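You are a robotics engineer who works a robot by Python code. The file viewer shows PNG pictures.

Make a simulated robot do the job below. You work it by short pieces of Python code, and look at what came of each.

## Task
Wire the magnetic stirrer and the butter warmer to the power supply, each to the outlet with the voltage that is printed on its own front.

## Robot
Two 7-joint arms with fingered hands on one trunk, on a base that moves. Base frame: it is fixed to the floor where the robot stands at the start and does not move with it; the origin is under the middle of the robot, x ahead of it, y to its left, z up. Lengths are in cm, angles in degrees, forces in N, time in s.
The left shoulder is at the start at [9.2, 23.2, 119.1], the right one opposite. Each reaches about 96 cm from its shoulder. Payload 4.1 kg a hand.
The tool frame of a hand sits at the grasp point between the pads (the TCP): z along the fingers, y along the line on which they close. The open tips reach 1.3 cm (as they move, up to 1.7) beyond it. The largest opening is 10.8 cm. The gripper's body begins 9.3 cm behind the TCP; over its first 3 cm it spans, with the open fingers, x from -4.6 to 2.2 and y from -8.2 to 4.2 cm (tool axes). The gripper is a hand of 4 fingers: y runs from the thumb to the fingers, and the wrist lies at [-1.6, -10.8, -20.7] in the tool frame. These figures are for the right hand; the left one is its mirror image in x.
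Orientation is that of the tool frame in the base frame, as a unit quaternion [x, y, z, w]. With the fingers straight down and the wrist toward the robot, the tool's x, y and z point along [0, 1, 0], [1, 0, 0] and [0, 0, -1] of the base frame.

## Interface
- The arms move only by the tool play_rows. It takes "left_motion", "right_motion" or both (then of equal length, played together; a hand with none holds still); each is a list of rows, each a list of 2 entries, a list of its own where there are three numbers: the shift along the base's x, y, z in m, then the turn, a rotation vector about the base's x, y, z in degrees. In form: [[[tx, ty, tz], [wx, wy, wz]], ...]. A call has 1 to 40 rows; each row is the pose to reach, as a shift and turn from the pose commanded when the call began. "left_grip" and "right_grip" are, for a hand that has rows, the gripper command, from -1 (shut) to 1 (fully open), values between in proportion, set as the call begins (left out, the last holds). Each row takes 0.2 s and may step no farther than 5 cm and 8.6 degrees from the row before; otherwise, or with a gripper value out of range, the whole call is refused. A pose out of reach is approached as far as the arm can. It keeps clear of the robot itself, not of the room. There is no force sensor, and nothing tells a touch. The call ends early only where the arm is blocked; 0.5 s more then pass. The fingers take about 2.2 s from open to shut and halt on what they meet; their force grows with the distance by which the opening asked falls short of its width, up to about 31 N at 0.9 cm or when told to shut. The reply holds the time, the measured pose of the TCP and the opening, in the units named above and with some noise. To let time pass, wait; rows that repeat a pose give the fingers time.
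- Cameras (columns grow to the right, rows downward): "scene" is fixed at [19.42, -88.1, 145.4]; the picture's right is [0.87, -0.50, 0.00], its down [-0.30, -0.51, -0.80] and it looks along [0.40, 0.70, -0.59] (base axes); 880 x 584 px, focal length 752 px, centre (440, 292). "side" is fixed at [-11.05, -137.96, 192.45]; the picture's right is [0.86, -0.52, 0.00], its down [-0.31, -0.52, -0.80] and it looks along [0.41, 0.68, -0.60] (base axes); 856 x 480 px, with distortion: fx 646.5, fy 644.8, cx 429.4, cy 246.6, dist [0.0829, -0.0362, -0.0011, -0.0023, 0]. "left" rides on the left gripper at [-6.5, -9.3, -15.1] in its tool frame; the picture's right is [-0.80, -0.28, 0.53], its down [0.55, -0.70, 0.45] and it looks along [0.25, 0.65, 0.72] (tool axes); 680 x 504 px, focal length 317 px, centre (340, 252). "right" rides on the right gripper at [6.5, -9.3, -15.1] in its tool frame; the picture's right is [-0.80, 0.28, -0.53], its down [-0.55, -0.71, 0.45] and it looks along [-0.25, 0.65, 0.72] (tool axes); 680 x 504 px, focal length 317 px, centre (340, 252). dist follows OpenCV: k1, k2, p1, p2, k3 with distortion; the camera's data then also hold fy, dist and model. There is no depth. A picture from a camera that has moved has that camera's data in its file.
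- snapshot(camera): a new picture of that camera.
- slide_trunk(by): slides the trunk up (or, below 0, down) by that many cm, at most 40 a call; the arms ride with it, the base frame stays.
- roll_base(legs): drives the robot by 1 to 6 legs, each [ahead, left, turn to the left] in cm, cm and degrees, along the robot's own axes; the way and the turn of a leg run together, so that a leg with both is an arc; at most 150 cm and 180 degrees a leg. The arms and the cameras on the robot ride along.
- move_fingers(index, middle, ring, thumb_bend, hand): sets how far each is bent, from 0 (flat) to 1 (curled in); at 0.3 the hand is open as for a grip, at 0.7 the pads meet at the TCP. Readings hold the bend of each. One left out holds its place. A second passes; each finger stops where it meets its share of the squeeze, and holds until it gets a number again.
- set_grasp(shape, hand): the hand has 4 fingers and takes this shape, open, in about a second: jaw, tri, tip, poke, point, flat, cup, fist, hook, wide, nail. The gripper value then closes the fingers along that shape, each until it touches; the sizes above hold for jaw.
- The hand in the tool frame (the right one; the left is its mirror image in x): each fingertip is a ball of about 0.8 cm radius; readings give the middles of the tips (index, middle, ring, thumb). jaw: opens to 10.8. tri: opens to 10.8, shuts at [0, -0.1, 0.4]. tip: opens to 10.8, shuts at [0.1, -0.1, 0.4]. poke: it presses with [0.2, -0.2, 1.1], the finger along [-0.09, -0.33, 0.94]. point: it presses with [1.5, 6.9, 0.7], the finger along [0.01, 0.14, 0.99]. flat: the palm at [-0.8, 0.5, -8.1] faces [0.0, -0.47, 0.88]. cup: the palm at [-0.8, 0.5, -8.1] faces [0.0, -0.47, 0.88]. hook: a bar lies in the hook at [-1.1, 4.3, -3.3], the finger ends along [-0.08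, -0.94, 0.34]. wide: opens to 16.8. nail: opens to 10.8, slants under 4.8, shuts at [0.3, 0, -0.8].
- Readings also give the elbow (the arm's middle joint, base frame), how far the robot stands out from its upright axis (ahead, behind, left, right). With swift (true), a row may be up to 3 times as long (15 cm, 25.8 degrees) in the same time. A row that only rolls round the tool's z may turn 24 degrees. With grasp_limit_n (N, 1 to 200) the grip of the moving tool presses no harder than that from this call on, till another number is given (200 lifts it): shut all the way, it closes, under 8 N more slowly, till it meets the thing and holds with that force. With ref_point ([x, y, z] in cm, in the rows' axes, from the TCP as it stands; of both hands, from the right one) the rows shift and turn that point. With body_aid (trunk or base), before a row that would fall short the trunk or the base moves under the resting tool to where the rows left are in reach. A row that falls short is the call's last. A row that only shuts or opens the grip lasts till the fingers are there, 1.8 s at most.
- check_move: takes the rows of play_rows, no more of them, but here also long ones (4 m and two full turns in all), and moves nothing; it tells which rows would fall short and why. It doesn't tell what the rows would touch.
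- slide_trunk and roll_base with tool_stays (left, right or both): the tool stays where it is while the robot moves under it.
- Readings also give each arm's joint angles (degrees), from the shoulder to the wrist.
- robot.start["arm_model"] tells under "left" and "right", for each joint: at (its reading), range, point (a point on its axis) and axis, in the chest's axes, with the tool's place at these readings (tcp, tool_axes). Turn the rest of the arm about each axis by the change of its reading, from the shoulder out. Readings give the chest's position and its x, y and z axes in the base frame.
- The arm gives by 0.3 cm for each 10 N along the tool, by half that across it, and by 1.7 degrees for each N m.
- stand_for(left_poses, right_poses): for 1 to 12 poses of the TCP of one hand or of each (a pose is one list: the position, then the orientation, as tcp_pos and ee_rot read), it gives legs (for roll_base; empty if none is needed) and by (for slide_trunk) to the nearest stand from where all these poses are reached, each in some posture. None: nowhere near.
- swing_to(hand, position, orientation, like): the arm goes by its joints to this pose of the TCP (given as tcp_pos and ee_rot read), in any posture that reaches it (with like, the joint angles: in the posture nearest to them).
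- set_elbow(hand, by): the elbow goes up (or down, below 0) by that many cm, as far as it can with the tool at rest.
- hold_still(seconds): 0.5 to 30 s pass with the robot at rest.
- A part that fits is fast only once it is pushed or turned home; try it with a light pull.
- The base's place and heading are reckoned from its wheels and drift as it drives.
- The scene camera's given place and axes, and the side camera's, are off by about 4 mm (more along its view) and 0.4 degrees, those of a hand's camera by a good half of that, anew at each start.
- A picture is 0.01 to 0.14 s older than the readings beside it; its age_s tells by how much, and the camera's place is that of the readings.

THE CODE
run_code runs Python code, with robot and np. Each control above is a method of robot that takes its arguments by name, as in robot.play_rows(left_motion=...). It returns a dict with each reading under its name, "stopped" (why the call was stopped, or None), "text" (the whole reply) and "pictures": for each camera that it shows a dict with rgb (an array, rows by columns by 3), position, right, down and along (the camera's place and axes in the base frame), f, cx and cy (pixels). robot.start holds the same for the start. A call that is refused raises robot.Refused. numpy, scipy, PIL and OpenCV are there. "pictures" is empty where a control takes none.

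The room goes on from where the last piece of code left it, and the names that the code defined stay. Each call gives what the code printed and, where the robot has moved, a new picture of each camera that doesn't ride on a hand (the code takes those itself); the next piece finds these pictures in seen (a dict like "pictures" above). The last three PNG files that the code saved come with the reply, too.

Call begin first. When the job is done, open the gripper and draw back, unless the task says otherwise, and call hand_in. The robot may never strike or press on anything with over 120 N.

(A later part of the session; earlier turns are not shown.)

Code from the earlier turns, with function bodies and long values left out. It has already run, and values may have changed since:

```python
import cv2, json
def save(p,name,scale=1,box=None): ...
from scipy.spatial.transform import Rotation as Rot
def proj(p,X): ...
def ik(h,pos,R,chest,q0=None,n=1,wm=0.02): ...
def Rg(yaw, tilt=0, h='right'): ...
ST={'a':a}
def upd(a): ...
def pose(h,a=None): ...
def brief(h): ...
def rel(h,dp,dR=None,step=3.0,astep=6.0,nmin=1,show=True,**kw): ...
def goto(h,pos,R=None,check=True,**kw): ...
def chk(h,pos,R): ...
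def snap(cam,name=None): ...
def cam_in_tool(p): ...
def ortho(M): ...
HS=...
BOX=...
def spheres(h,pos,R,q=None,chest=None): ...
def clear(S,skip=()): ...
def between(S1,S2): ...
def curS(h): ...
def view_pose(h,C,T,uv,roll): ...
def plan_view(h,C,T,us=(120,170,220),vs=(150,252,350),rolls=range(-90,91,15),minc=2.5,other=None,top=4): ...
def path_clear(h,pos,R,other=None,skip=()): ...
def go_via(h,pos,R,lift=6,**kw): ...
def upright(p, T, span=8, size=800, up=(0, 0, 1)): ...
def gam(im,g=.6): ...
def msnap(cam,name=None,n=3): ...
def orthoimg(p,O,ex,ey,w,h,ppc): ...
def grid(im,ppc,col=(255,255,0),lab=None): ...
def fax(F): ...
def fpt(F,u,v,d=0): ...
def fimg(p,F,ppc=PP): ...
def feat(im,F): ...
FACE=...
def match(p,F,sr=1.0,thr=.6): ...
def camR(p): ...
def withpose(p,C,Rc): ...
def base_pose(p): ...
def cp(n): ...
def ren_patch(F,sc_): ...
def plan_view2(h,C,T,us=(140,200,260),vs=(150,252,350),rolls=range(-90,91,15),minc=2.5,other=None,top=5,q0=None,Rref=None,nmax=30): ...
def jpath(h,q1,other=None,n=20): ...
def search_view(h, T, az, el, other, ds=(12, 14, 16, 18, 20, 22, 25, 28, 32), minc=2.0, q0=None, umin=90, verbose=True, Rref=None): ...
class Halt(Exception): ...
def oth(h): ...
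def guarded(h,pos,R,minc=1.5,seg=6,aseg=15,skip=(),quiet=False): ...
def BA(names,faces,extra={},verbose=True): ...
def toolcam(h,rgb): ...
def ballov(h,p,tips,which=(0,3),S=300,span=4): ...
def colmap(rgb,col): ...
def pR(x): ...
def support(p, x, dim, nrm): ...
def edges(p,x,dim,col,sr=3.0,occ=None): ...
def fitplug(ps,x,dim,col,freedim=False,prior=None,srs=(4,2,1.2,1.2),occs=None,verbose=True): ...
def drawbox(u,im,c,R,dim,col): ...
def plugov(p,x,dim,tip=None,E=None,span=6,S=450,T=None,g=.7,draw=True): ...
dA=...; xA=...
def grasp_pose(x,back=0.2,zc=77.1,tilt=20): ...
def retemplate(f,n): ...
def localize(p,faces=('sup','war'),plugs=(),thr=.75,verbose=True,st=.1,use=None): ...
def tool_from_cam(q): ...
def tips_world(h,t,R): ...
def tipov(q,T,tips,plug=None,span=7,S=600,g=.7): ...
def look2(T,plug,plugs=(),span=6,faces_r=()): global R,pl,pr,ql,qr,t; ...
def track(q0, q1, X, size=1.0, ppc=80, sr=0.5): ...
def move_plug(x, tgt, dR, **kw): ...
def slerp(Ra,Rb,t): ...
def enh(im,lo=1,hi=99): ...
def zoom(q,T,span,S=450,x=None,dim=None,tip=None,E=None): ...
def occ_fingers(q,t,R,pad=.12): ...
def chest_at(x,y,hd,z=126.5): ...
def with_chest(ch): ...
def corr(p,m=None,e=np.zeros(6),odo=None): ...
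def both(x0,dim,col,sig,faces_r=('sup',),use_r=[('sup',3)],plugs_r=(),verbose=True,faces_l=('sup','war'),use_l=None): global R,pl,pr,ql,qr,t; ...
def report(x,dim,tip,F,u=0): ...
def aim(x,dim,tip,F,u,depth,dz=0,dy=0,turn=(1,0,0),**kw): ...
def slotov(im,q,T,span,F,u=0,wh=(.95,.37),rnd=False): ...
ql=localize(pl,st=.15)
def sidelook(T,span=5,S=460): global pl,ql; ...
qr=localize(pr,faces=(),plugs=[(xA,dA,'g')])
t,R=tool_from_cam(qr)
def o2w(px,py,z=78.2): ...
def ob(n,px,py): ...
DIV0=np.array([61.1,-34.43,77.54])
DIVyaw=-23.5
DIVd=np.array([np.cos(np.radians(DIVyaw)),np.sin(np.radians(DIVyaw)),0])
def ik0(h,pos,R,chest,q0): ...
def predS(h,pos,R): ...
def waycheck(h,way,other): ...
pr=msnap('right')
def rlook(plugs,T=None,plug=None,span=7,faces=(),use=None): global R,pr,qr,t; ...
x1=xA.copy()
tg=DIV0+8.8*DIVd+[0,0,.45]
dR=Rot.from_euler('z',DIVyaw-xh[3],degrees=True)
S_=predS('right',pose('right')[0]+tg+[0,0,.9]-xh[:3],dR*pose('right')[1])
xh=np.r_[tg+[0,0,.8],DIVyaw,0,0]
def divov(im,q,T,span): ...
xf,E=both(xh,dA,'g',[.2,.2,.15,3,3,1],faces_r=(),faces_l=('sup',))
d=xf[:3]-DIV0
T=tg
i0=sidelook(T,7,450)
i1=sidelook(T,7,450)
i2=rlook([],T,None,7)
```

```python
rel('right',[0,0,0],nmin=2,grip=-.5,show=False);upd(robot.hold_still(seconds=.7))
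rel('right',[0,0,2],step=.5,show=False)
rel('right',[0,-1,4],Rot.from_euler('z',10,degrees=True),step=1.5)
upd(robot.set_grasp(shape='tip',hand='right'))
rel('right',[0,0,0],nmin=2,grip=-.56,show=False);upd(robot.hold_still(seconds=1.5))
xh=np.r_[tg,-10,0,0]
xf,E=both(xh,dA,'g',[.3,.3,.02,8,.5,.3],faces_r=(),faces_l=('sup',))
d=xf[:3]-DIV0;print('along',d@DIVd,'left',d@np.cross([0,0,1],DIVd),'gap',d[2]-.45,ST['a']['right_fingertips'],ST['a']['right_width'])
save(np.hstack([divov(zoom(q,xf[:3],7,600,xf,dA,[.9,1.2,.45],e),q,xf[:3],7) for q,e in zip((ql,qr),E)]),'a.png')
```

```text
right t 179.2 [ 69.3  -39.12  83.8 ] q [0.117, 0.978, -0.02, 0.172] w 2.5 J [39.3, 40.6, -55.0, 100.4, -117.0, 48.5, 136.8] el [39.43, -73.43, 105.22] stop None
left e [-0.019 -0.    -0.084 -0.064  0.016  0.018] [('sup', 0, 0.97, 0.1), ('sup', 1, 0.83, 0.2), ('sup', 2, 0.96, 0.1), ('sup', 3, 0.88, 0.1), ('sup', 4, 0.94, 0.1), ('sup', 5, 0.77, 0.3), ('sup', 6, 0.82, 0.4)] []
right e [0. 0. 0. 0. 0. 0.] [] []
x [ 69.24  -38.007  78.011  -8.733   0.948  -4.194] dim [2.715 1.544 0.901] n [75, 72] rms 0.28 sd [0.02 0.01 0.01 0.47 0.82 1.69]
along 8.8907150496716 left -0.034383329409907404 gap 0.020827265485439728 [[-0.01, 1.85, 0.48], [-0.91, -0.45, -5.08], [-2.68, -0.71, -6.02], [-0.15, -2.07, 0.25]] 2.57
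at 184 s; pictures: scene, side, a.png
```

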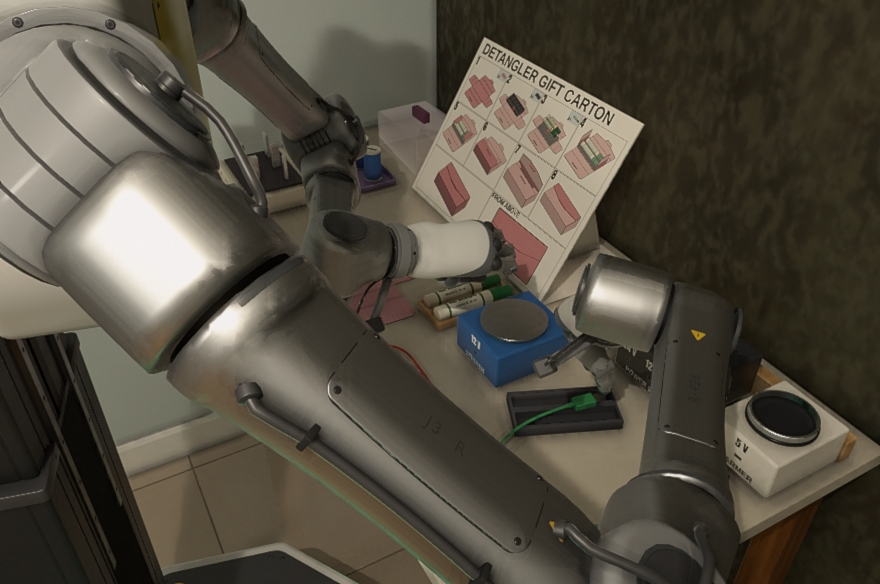

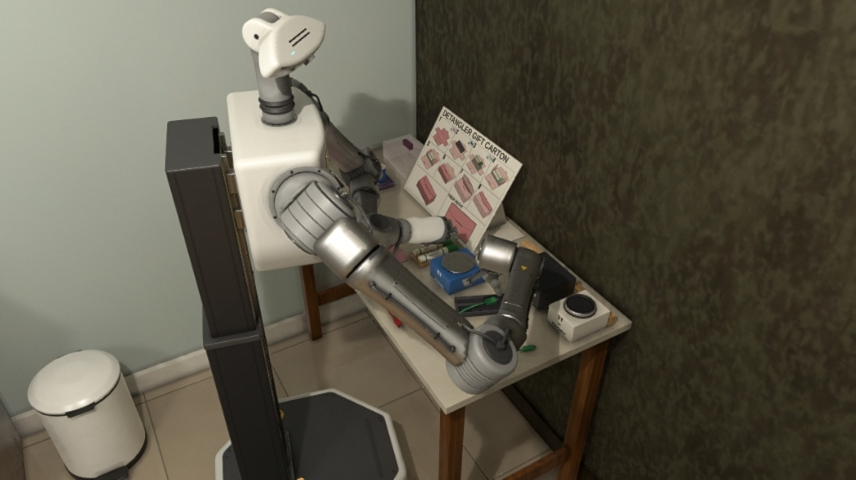

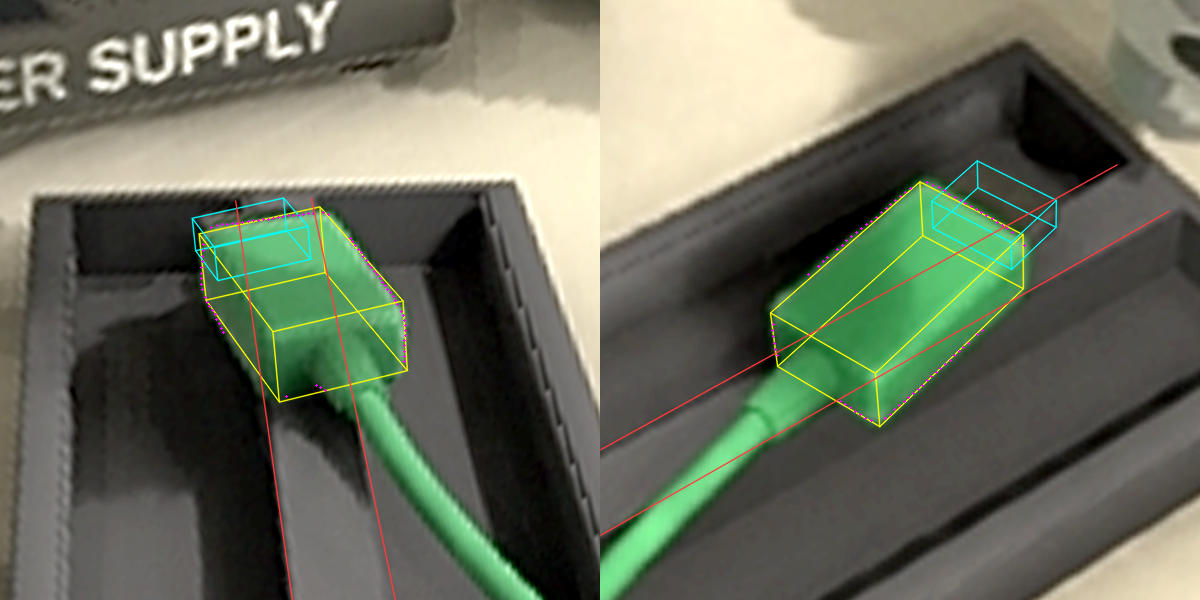

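```python
xA2=np.r_[xf[:2],77.99,-9.3,0,0]
rel('right',[0,0,0],nmin=2,grip=-.64,show=False);upd(robot.hold_still(seconds=1.5))
tp_=np.array(ST['a']['right_fingertips'])[[0,3]];print(tp_,ST['a']['right_width'])
def tip_pose(x,back=.25,dz=.03,tilt=20,pin=(0.0,-.05,.38)):
    R_=Rg(90+x[3],tilt)*Rot.from_euler('x',-2.5,degrees=True);c=x[:3]-back*pR(x)[:,0]+[0,0,dz]
    return c-R_.apply(pin),R_
gp,gR=tip_pose(xA2)
rlook([(xA2,dA,'g')])
rel('right',gp+[0,0,1.4]-t,gR*R.inv(),step=1)
pl=msnap('left');ql=dict(ql);ql['rgb']=pl['rgb']
i1=rlook([(xA2,dA,'g')],xA2[:3]+[0,0,.7],(xA2,dA),7);tw=tips_world('right',t,R)[[0,3]]
print('want',gp+[0,0,1.4],'mid of tips in plug frame',(tw.mean(0)-xA2[:3])@pR(xA2))
save(np.hstack([tipov(ql,xA2[:3]+[0,0,.7],tw,(xA2,dA),7),i1]),'a.png')
```

```text
[[ 0.11  1.8   0.5 ]
 [-0.09 -1.86  0.33]] 1.91
right e [ 0.161  0.113 -0.278  0.002 -0.003  0.007] [] [97]
tcp cam [ 69.486 -39.04   83.555] read [ 69.32 -39.13  83.78] tips [[0.11, 1.8, 0.5], [-0.09, -1.86, 0.33]] world [[69.98, -37.31, 83.05], [69.23, -40.89, 83.27]] w 1.91
right t 188.0 [ 68.73 -38.02  80.04] q [0.074, 0.982, 0.005, 0.176] w 1.91 J [36.7, 38.9, -57.4, 94.6, -110.1, 42.9, 122.9] el [38.43, -72.5, 103.46] stop None
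right e [ 0.126  0.023 -0.215 -0.01   0.006 -0.007] [] [76]
tcp cam [ 68.889 -37.977  79.879] read [ 68.73 -38.02  80.04] tips [[0.11, 1.8, 0.5], [-0.1, -1.72, 0.36]] world [[69.22, -36.19, 79.44], [68.86, -39.7, 79.51]] w 1.91
want [ 68.869 -37.912  79.779] mid of tips in plug frame [-0.208  0.031  1.486]
at 188 s; pictures: scene, side, a.png
```

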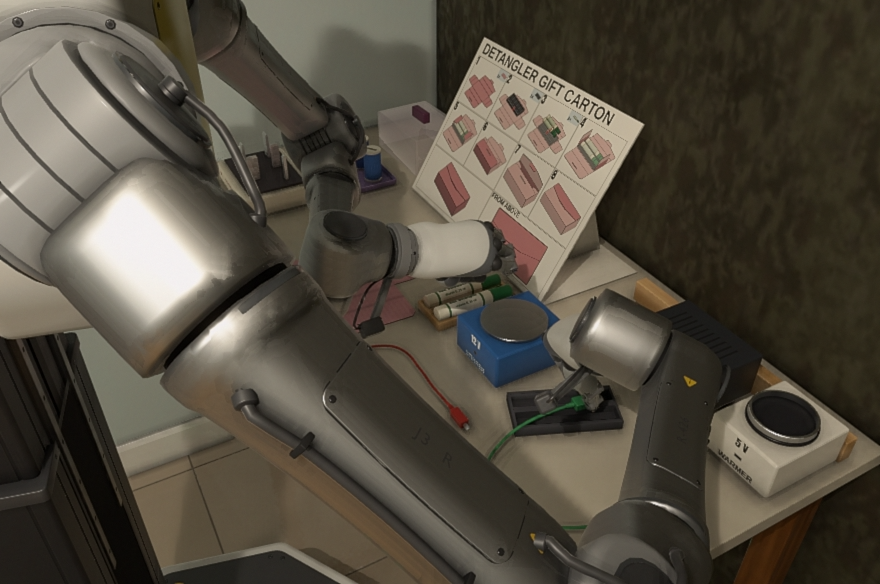

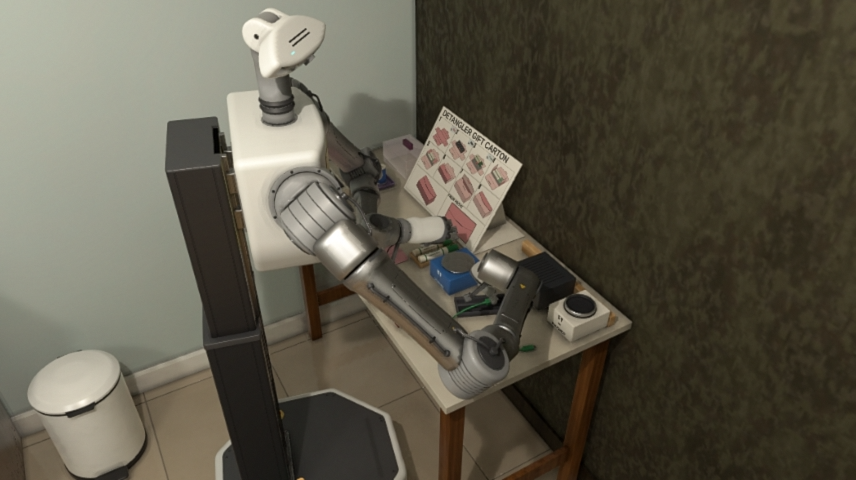

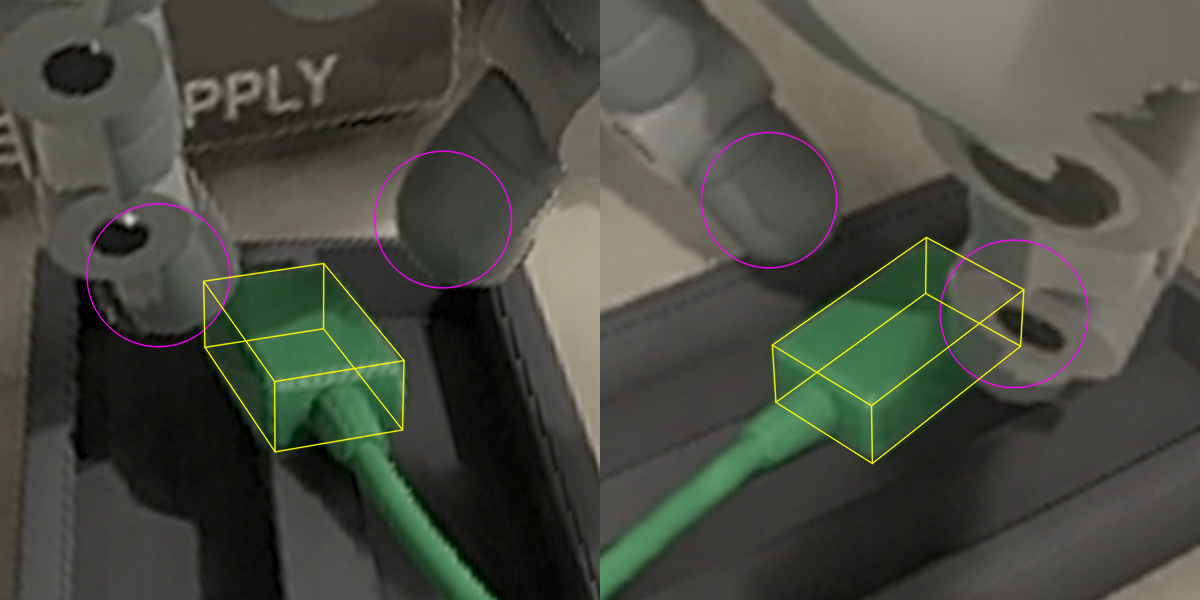

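```python
Rp=pR(xA2)
rel('right',Rp@[.08,.1,-.8],step=.3,show=False)
i0=sidelook(xA2[:3]+[0,0,.5],7,450)
rel('right',Rp@[0,0,-.77],step=.3)
i1=sidelook(xA2[:3]+[0,0,.5],7,450)
i2=rlook([],xA2[:3]+[0,0,.5],(xA2,dA),7);tw=tips_world('right',t,R)[[0,3]];print('mid of tips in plug frame',(tw.mean(0)-xA2[:3])@pR(xA2))
save(np.vstack([np.hstack([i0,i1]),np.hstack([tipov(ql,xA2[:3]+[0,0,.5],tw,(xA2,dA),7,450),cv2.resize(i2,(450,450))])]),'a.png')
```

```text
right t 189.7 [ 68.83 -37.99  78.4 ] q [0.074, 0.982, 0.005, 0.176] w 1.91 J [35.8, 37.7, -57.9, 92.2, -109.8, 41.6, 120.8] el [38.34, -71.9, 102.52] stop None
right e [0. 0. 0. 0. 0. 0.] [] []
tcp cam [ 68.89  -37.922  78.503] read [ 68.83 -37.99  78.4 ] tips [[0.11, 1.8, 0.5], [-0.1, -1.72, 0.36]] world [[69.22, -36.13, 78.06], [68.86, -39.64, 78.14]] w 1.91
mid of tips in plug frame [-0.215  0.085  0.11 ]
at 190 s; pictures: scene, side, a.png
```

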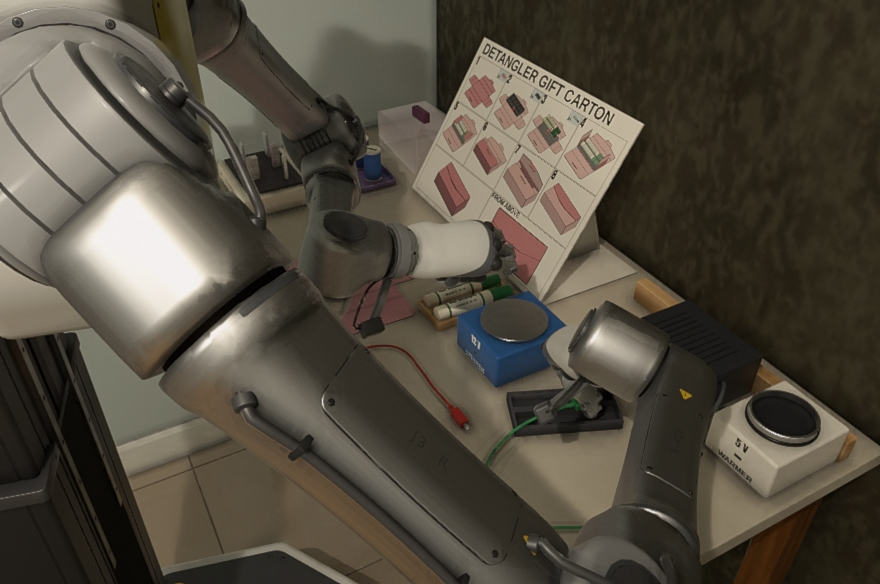

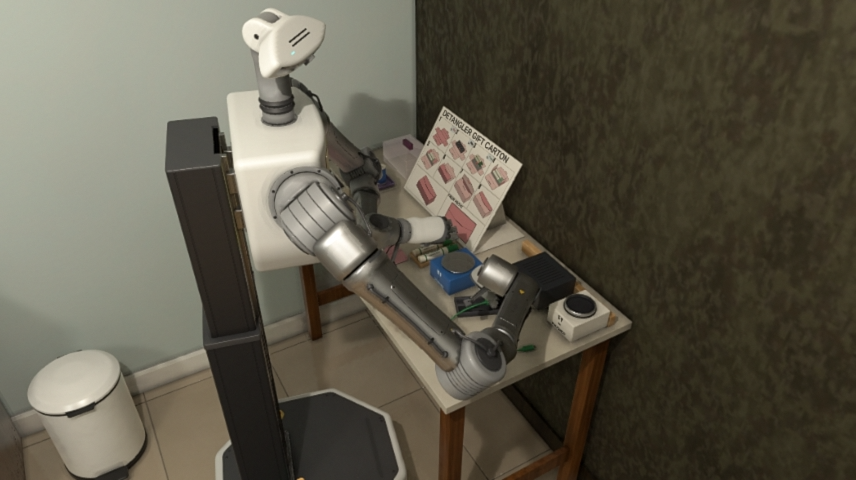

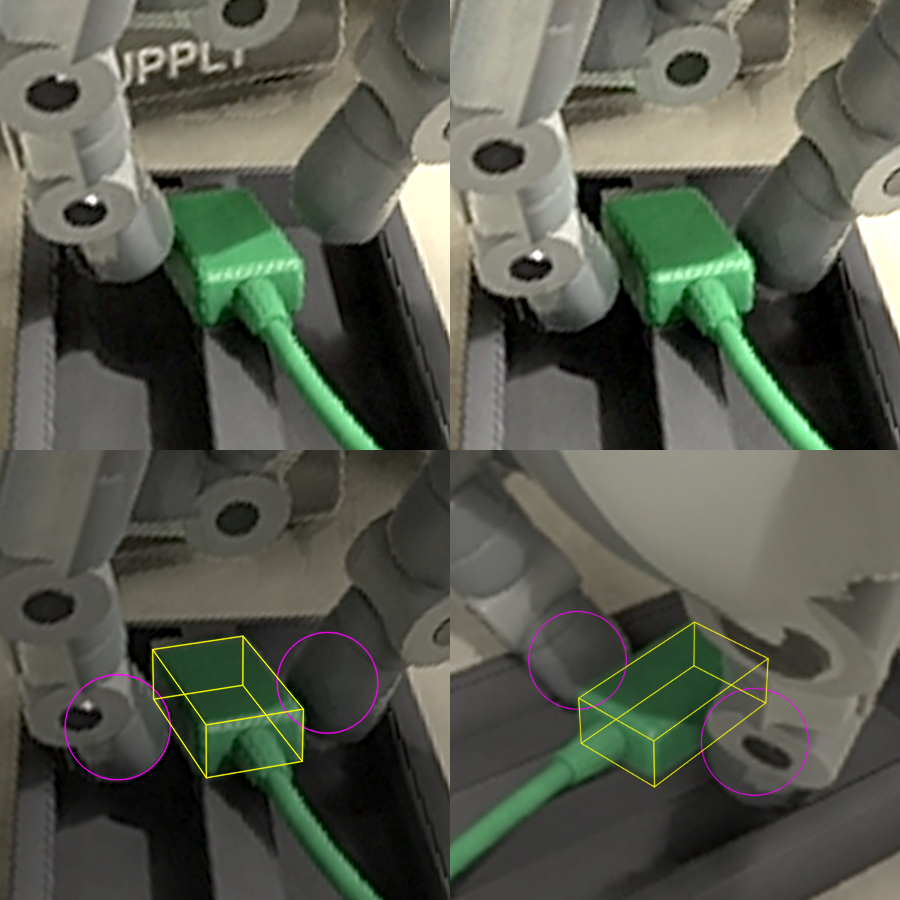

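```python
rel('right',[0,0,0],nmin=2,grip=-1,grasp_limit_n=10)
i0=sidelook(xA2[:3]+[0,0,.5],7,450)
rel('right',[0,0,1.8],step=.6)
i1=sidelook(xA2[:3]+[0,0,2.3],7,450)
rel('right',[0,0,0],nmin=4,grip=-1,grasp_limit_n=25);upd(robot.hold_still(seconds=1.5))
i2=sidelook(xA2[:3]+[0,0,2.3],7,450);print(ST['a']['right_fingertips'],ST['a']['right_width'])
save(np.hstack([i0,i1,i2]),'a.png')
```

```text
right t 191.2 [ 68.83 -37.98  78.42] q [0.074, 0.982, 0.005, 0.176] w 1.31 J [35.8, 37.7, -57.9, 92.3, -109.9, 41.6, 120.8] el [38.34, -71.9, 102.52] stop None
right t 192.3 [ 68.99 -37.91  80.27] q [0.074, 0.981, 0.005, 0.177] w 1.35 J [37.6, 39.1, -58.1, 94.7, -110.0, 42.5, 123.8] el [38.88, -72.88, 103.67] stop None
right t 193.9 [ 69.01 -37.88  80.23] q [0.075, 0.981, 0.005, 0.176] w 1.15 J [37.6, 39.0, -58.2, 94.6, -110.0, 42.5, 123.7] el [38.88, -72.88, 103.67] stop None
[[0.04, 1.33, 0.45], [-0.84, -0.11, -6.31], [-2.72, -0.47, -7.09], [0.01, -1.31, 0.17]] 1.15
at 195 s; pictures: scene, side, a.png
```

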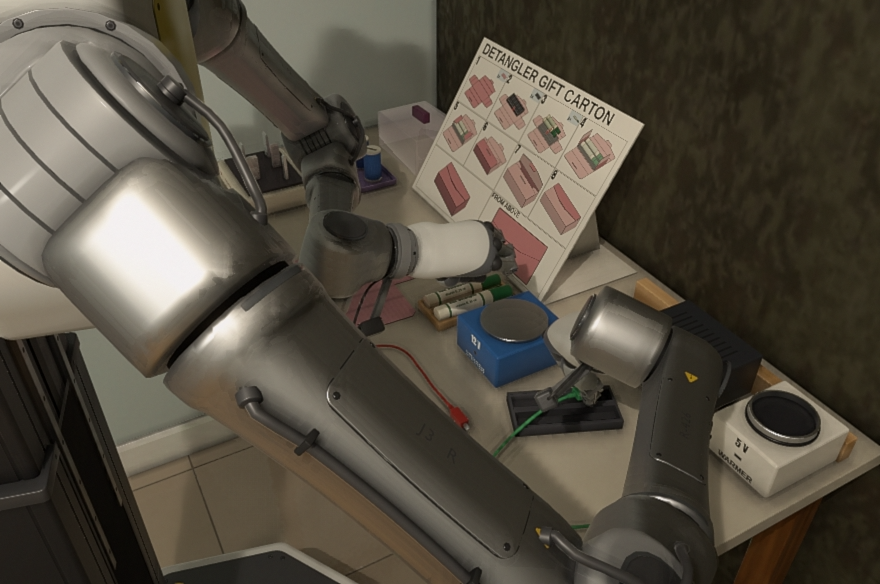

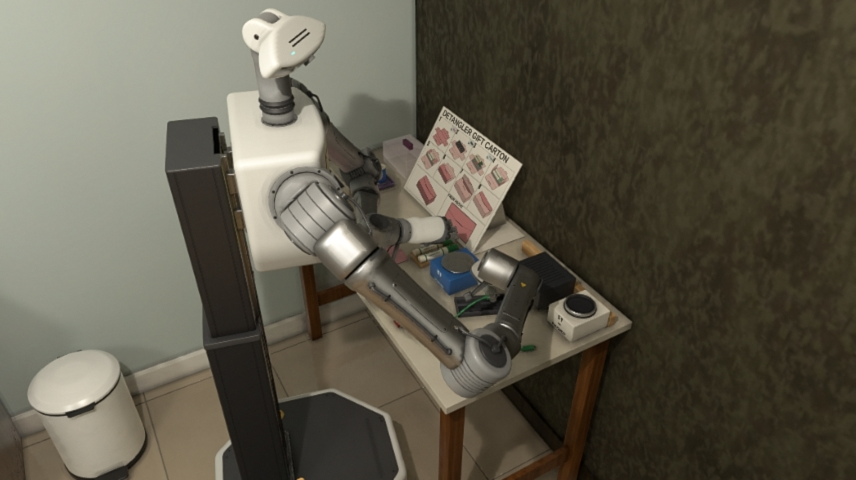

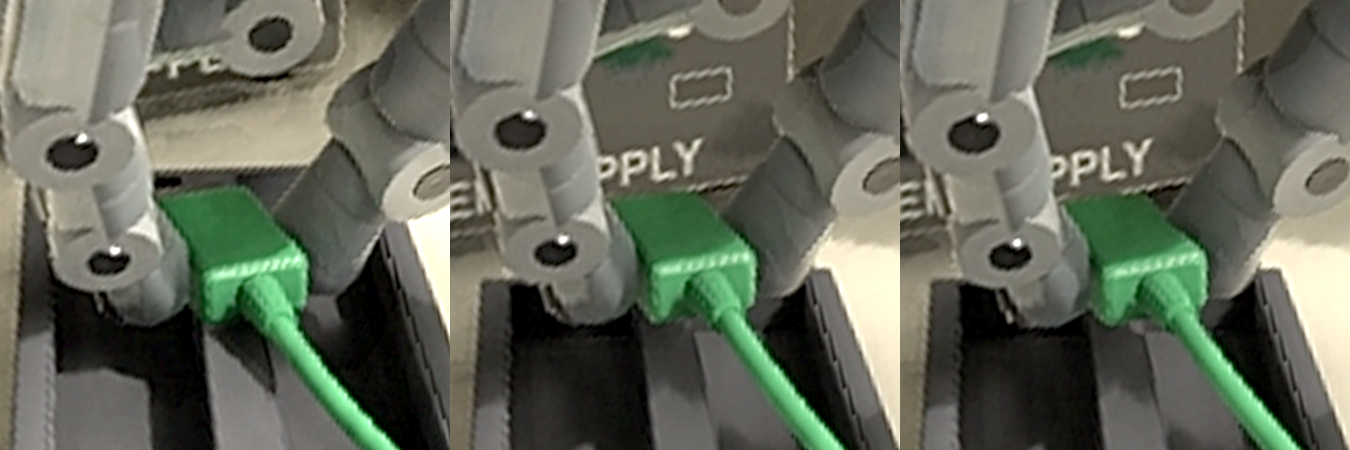

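```python
F=FACE['sup'];U5=4.31;tipA=[.9,1.2,.45]
xh=xA2.copy();xh[2]+=1.8
xh=aim(xh,dA,tipA,F,U5,-1.5,dz=-.9,step=1.0,astep=3)
xh=aim(xh,dA,tipA,F,U5,-1.2,step=.4)
p_,R_=pose('right');RS=np.vstack([curS('right'),predS('right',p_+[2.1,0,0],R_)]);VV={}
for az,el in [(3,30),(3,35),(8,30)]:
    VV[az,el]=search_view('left',fpt(F,U5,0,-1.5),az,el,RS,ds=(18,20,23,26),umin=120)
```

```text
right t 197.5 [ 74.49 -43.64  80.15] q [0.005, 0.984, 0.018, 0.177] w 1.15 J [39.8, 38.1, -55.1, 79.0, -88.7, 47.9, 93.5] el [40.37, -72.02, 104.59] stop None
right t 198.8 [ 74.74 -43.49  79.27] q [0.006, 0.984, 0.018, 0.176] w 1.15 J [39.6, 37.1, -55.2, 77.2, -88.4, 47.6, 92.0] el [40.4, -71.67, 104.03] stop None
az 3 el 30 d 23 (560, 90) -15 ang 27 pos [ 71.  -30.   87.8] clear 3.5 ('stirrer', 1) 3.0 margin 13 [  9. -10. -46.  87. -72. -91.  37.] el [ 37. -12.  90.]
az 3 el 35 d 23 (560, 170) -30 ang 26 pos [ 72.8 -31.6  87.1] clear 2.9 ('stirrer', 1) 3.0 margin 16 [ 10.  -7. -47.  91. -64. -88.  45.] el [ 39. -10.  90.]
az 8 el 30 d 23 (560, 90) -15 ang 22 pos [ 72.3 -29.5  87.8] clear 3.5 ('stirrer', 1) 3.3 margin 16 [  8.  -7. -46.  91. -69. -87.  34.] el [ 38. -10.  89.]
at 199 s; pictures: scene, side
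```

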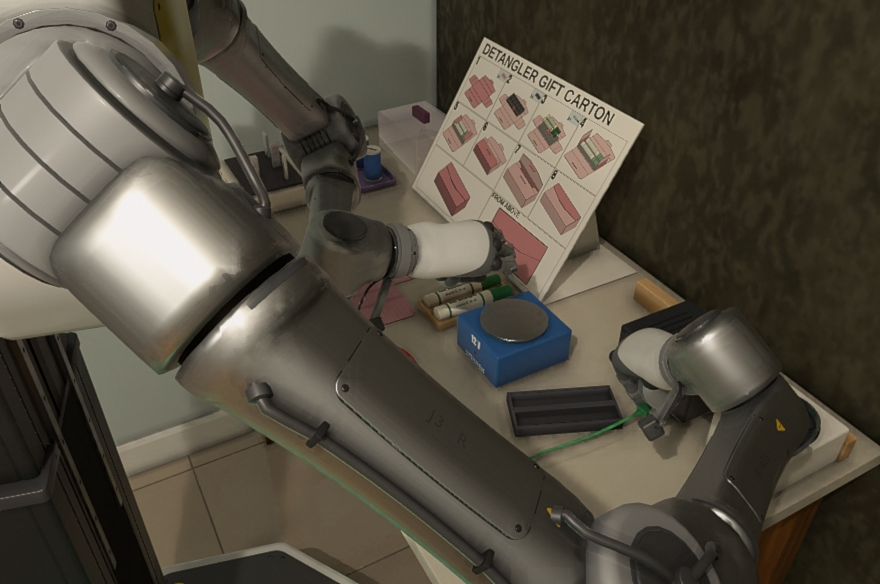

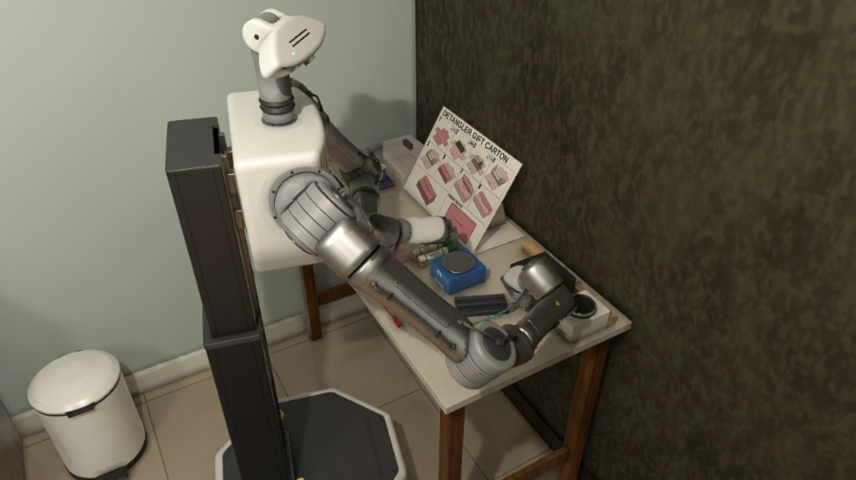

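```python
v=VV[3,35];v_rearA=v
way=[(v[0]+[0,0,1.0],v[1])];waycheck('left',way,curS('right'))
for w in way: guarded('left',*w)
xf,E=both(xh,dA,'g',[.15,.3,.15,3,2,1],faces_r=('sup',),use_r=[('sup',3)])
tp=report(xf,dA,tipA,F,U5)
T=fpt(F,U5,0,-1.8)
save(np.hstack([zoom(ql,T,7,700),slotov(zoom(ql,T,7,700,xf,dA,tipA,E[0]),ql,T,7,F,U5,(1.4,.62))]),'a.png')
save(np.hstack([pl['rgb'],pr['rgb']]),'b.png')
```

```text
[ 72.8 -31.6  88.1] (np.float64(3.9), 'stirrer', 1) 3.7 margin 1 [  32.   10.  -72.   97.  -34. -114.   64.] elbow [54. -5. 95.]
left t 202.6 [ 72.72 -31.34  88.17] q [0.685, 0.648, 0.331, -0.014] w 2.16 J [25.8, 7.4, -65.4, 97.2, -43.5, -108.6, 57.3] el [49.95, -5.11, 92.35] stop None
  min clearance 3.9 now (np.float64(3.9), 'stirrer', 1) 4.0
left e [ 0.035 -0.035 -0.013 -0.074  0.003  0.038] [('sup', 0, 0.96, 0.1), ('sup', 3, 0.9, 0.1), ('sup', 5, 0.88, 0.1)] []
right e [0. 0. 0. 0. 0. 0.] [] []
x [ 74.968 -43.605  78.883   2.159   1.224   2.5  ] dim [2.715 1.544 0.901] n [70, 33] rms 0.14 sd [0.05 0.01 0.04 0.56 1.72 2.57]
tip: depth -1.39  right -0.10  down 0.01 | yaw 3.4 pitch 1.2 roll 2.5 | tcp [ 74.695 -43.579  79.259] w 1.15
at 203 s; pictures: scene, side, a.png, b.png
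```

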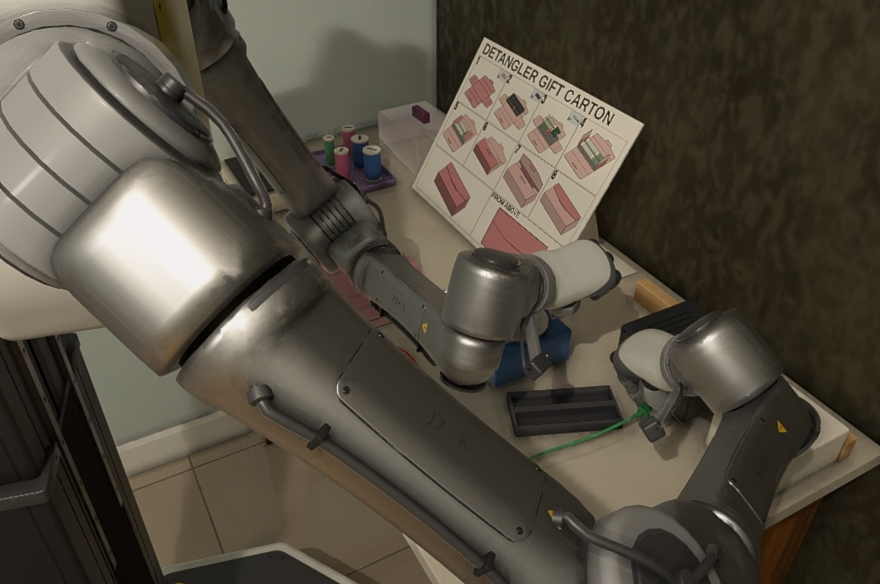

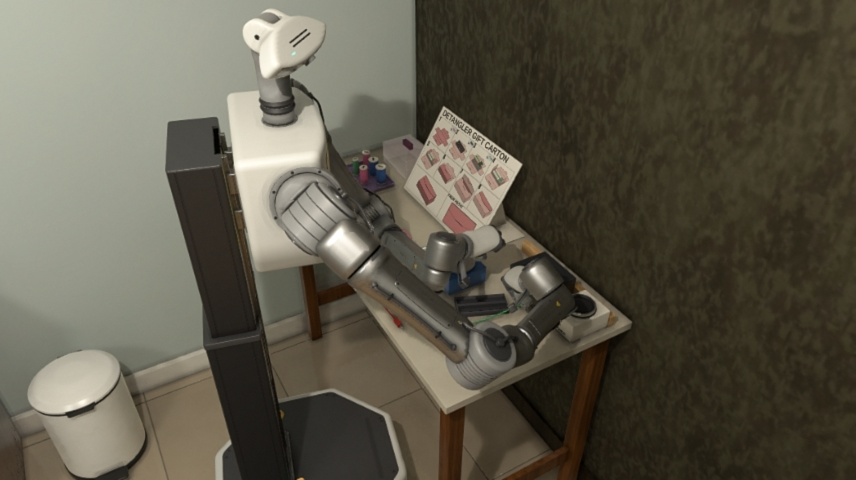

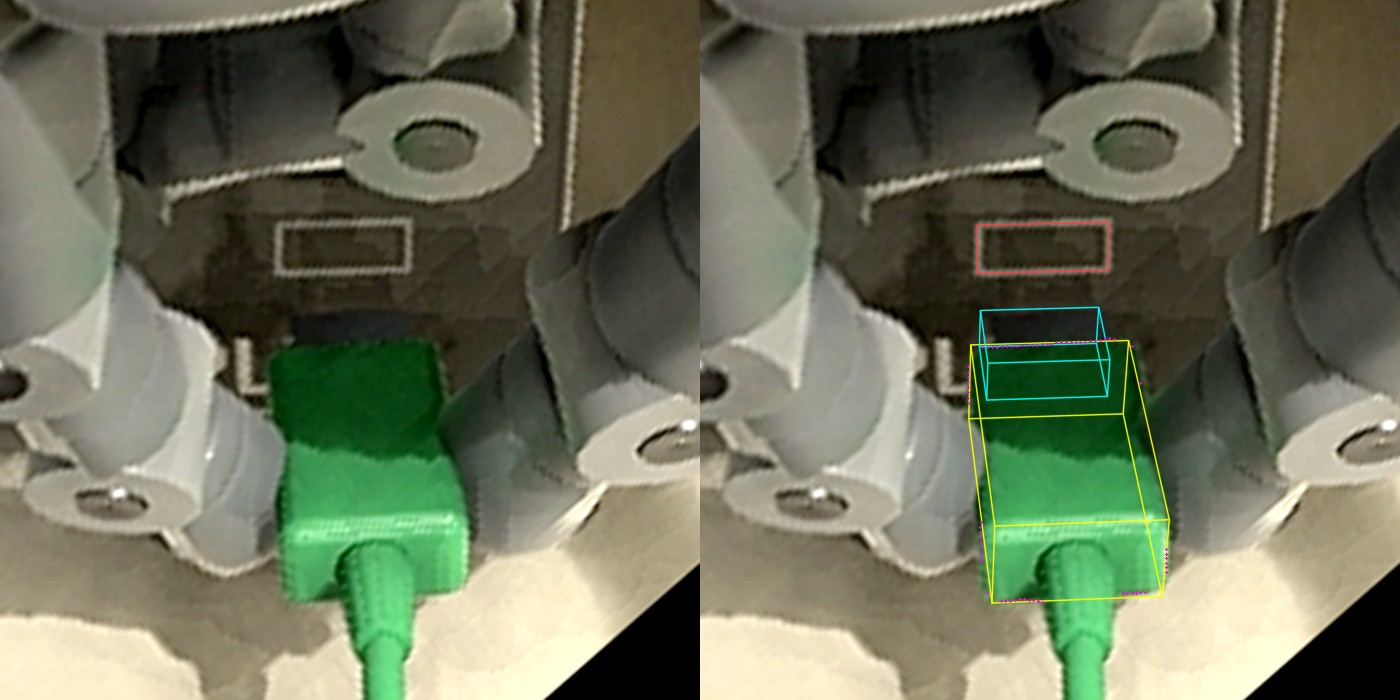

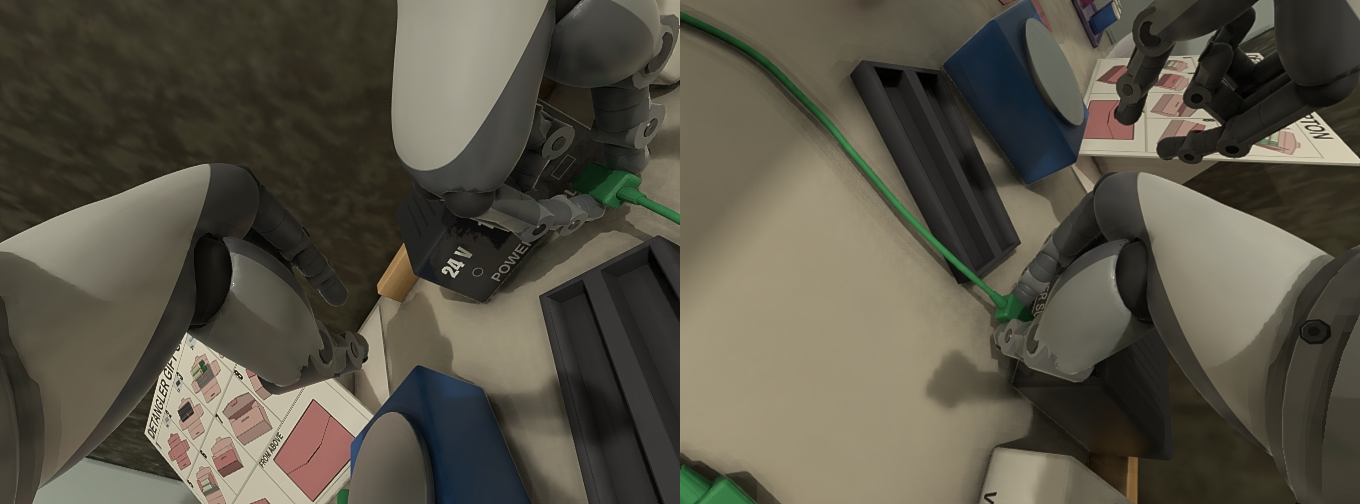

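```python
dA=np.array([2.72,1.66,.9]);dC=np.array([2.73,1.27,.78])
xf,E=both(xh,dA,'g',[.15,.3,.15,3,2,.7],faces_r=('sup',),use_r=[('sup',3)],verbose=False)
tp=report(xf,dA,tipA,F,U5)
xf[4:]=0
xh=aim(xf,dA,tipA,F,U5,-.6,step=.3)
xf,E=both(xh,dA,'g',[.15,.3,.15,3,2,.7],faces_r=('sup',),use_r=[('sup',3)],verbose=True)
tp=report(xf,dA,tipA,F,U5)
save(np.hstack([zoom(ql,T,6,700),slotov(zoom(ql,T,6,700,xf,dA,tipA,E[0]),ql,T,6,F,U5,(1.4,.62))]),'a.png')
q_rear=ql
p_,R_=pose('right');RS=np.vstack([curS('right'),predS('right',p_+[1.6,0,0],R_)]);VV={}
for az,el in [(70,15),(75,18),(80,15),(80,22)]:
    VV[az,el]=search_view('left',fpt(F,U5,0,-1.2),az,el,RS,ds=(15,18,20,23,26),umin=120)
```

```text
x [ 75.039 -43.577  78.827  -1.936  -0.539  -0.075] dim [2.72 1.66 0.9 ] n [63, 33] rms 0.28 sd [0.03 0.02 0.02 0.74 0.61 1.16]
tip: depth -1.31  right 0.03  down -0.00 | yaw -0.7 pitch -0.5 roll -0.1 | tcp [ 74.695 -43.579  79.259] w 1.15
right t 204.8 [ 75.39 -43.53  79.24] q [0.001, 0.985, 0.016, 0.174] w 1.15 J [40.5, 36.3, -55.2, 75.3, -87.8, 48.5, 90.9] el [41.09, -71.35, 104.21] stop None
left e [-0.111  0.007 -0.031 -0.008  0.006  0.004] [('sup', 0, 0.96, 0.0), ('sup', 3, 0.96, 0.0)] []
right e [0. 0. 0. 0. 0. 0.] [] []
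x [ 75.789 -43.575  78.799  -1.801   0.205   0.164] dim [2.72 1.66 0.9 ] n [50, 34] rms 0.32 sd [0.04 0.06 0.03 2.48 1.26 1.09]
tip: depth -0.56  right 0.01  down 0.06 | yaw -0.6 pitch 0.2 roll 0.2 | tcp [ 75.448 -43.593  79.28 ] w 1.15
az 70 el 15 none
az 75 el 18 d 26 (440, 90) 15 ang 89 pos [ 85.1 -32.2  88.9] clear 2.1 ('stirrer', 18) 2.2 margin 51 [ 34.  43. -68.  93. -62. -20.  47.] el [ 59.  14. 103.]
az 80 el 15 none
az 80 el 22 d 26 (440, 90) 15 ang 95 pos [ 86.1 -33.6  89.5] clear 2.2 ('b1', 17) 2.0 margin 52 [ 39.  44. -70.  92. -54. -14.  41.] el [ 61.  14. 105.]
at 205 s; pictures: scene, side, a.png
```

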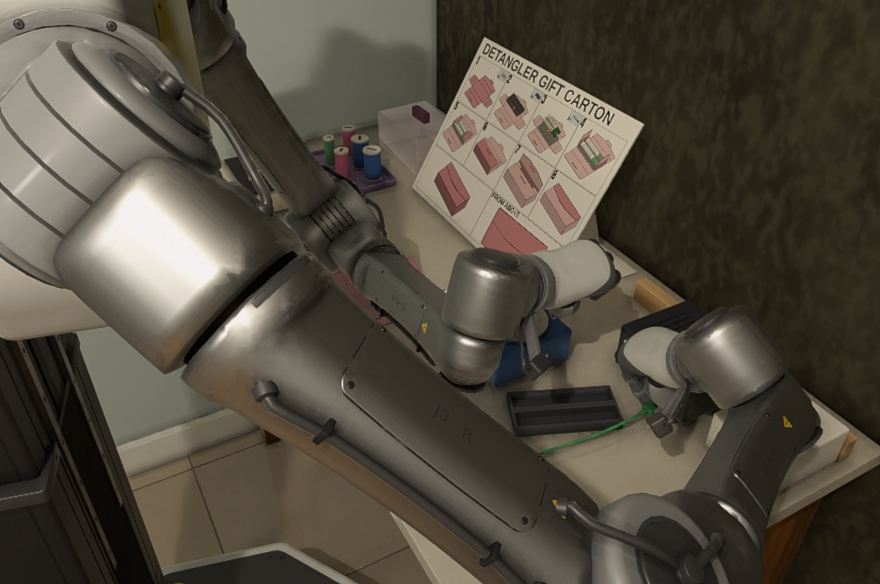

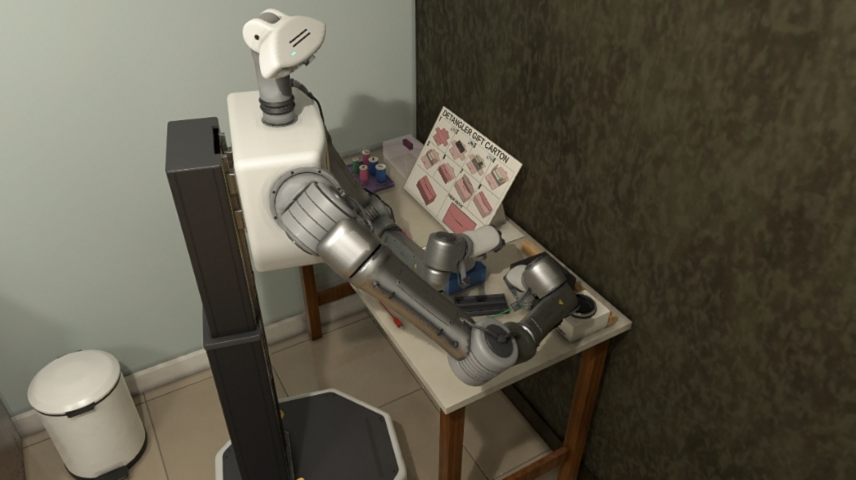

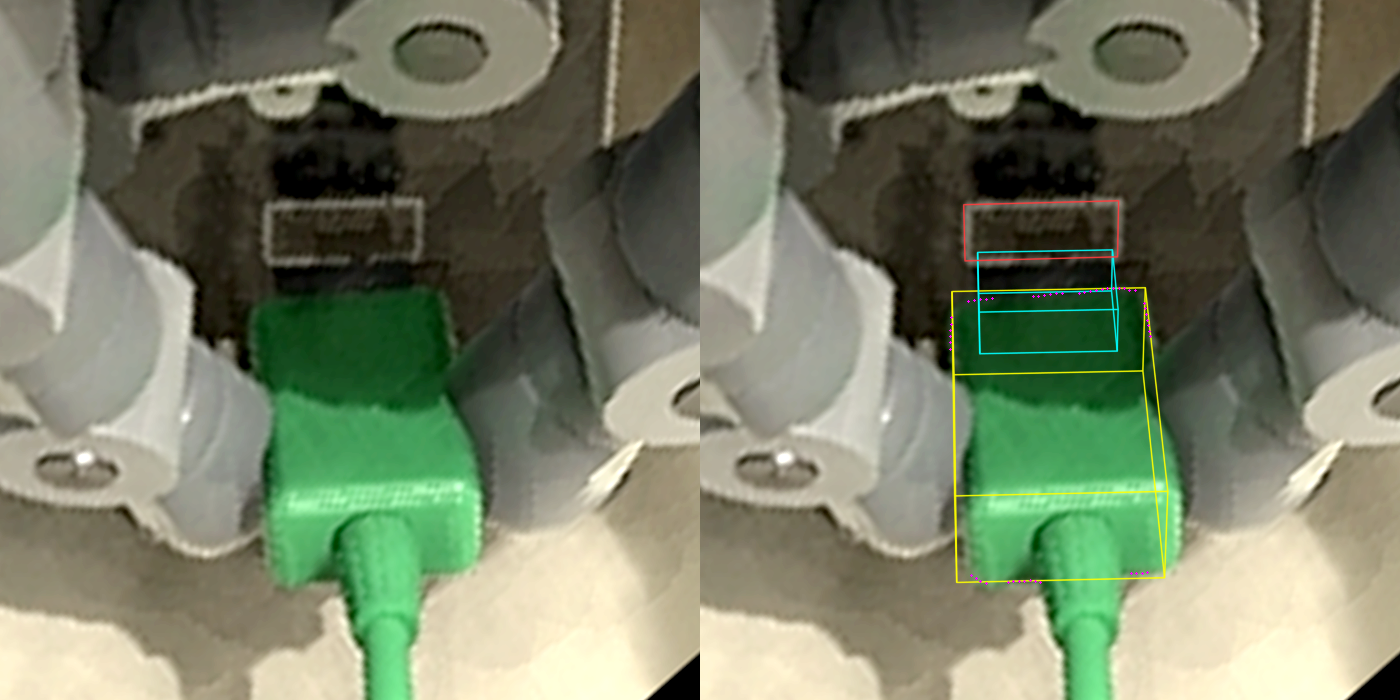

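```python
def set_by_tip(F,u,depth,right,down,yaw,pitch,roll,dim,tip):
    x=np.r_[0,0,0,F['yaw']+yaw,pitch,roll];x[:3]=fpt(F,u+right,down,depth)-pR(x)[:,0]*(dim[0]/2+tip[0]);return x
xm=set_by_tip(F,U5,-.6,-.025,0,1.4,0,-2.5,dA,tipA)
xh=aim(xm,dA,tipA,F,U5,-.6,turn=(1,0,1),step=.3,nmin=3)
i0=slotov(sidelook(T,6,700),ql,T,6,F,U5,(1.4,.62));save(i0,'a.png');q_rear=ql
HS[17,3]=2.1;HS[18,3]=2.1
BOX['stirrer']=([60.8,-30,76],[71.7,-19,82.2])
VV={}
for az,el in [(60,22),(70,20),(70,26),(76,20),(76,27),(82,25)]:
    VV[az,el]=search_view('left',fpt(F,U5,0,-1.2),az,el,RS,ds=(15,17,19,21,23,26),umin=110,minc=1.8)
```

```text
right t 206.7 [ 75.38 -43.49  79.27] q [0.014, 0.984, 0.036, 0.174] w 1.15 J [39.0, 36.1, -53.8, 74.8, -85.4, 48.0, 89.0] el [40.39, -71.09, 103.58] stop None
az 60 el 22 d 21 (570, 90) -15 ang 54 pos [ 85.9 -31.6  86.3] clear 1.8 ('stirrer', 25) 4.0 margin 52 [ 27.  33. -61.  92. -50. -38.  59.] el [55. 11. 98.]
az 70 el 20 d 23 (540, 90) -15 ang 65 pos [ 87.  -31.5  85.9] clear 1.9 ('b1', 25) 4.7 margin 55 [ 27.  37. -58.  89. -53. -21.  63.] el [56. 12. 99.]
az 70 el 26 d 19 (570, 90) 0 ang 74 pos [ 87.6 -37.4  88.8] clear 2.2 ('b1', 25) 2.5 margin 56 [ 35.  33. -64.  85. -58. -23.  57.] el [ 59.   8. 101.]
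az 76 el 20 d 23 (540, 90) 30 ang 101 pos [ 82.5 -36.9  93.6] clear 1.8 ('stirrer', 18) 1.9 margin 55 [ 48.  45. -82.  89. -96. -32.  81.] el [ 65.  12. 109.]
az 76 el 27 d 19 (540, 90) 0 ang 80 pos [ 88.3 -38.7  87.9] clear 1.8 ('b1', 25) 2.1 margin 56 [ 38.  33. -65.  82. -53. -15.  52.] el [ 61.   8. 102.]
az 82 el 25 d 21 (570, 90) 105 ang 170 pos [ 66.3 -41.4  90.9] clear 1.8 ('stirrer', 11) 2.1 margin 33 [  70.   36. -114.   87. -126.  -43.   49.] el [ 71.   2. 118.]
at 207 s; pictures: scene, side, a.png
```

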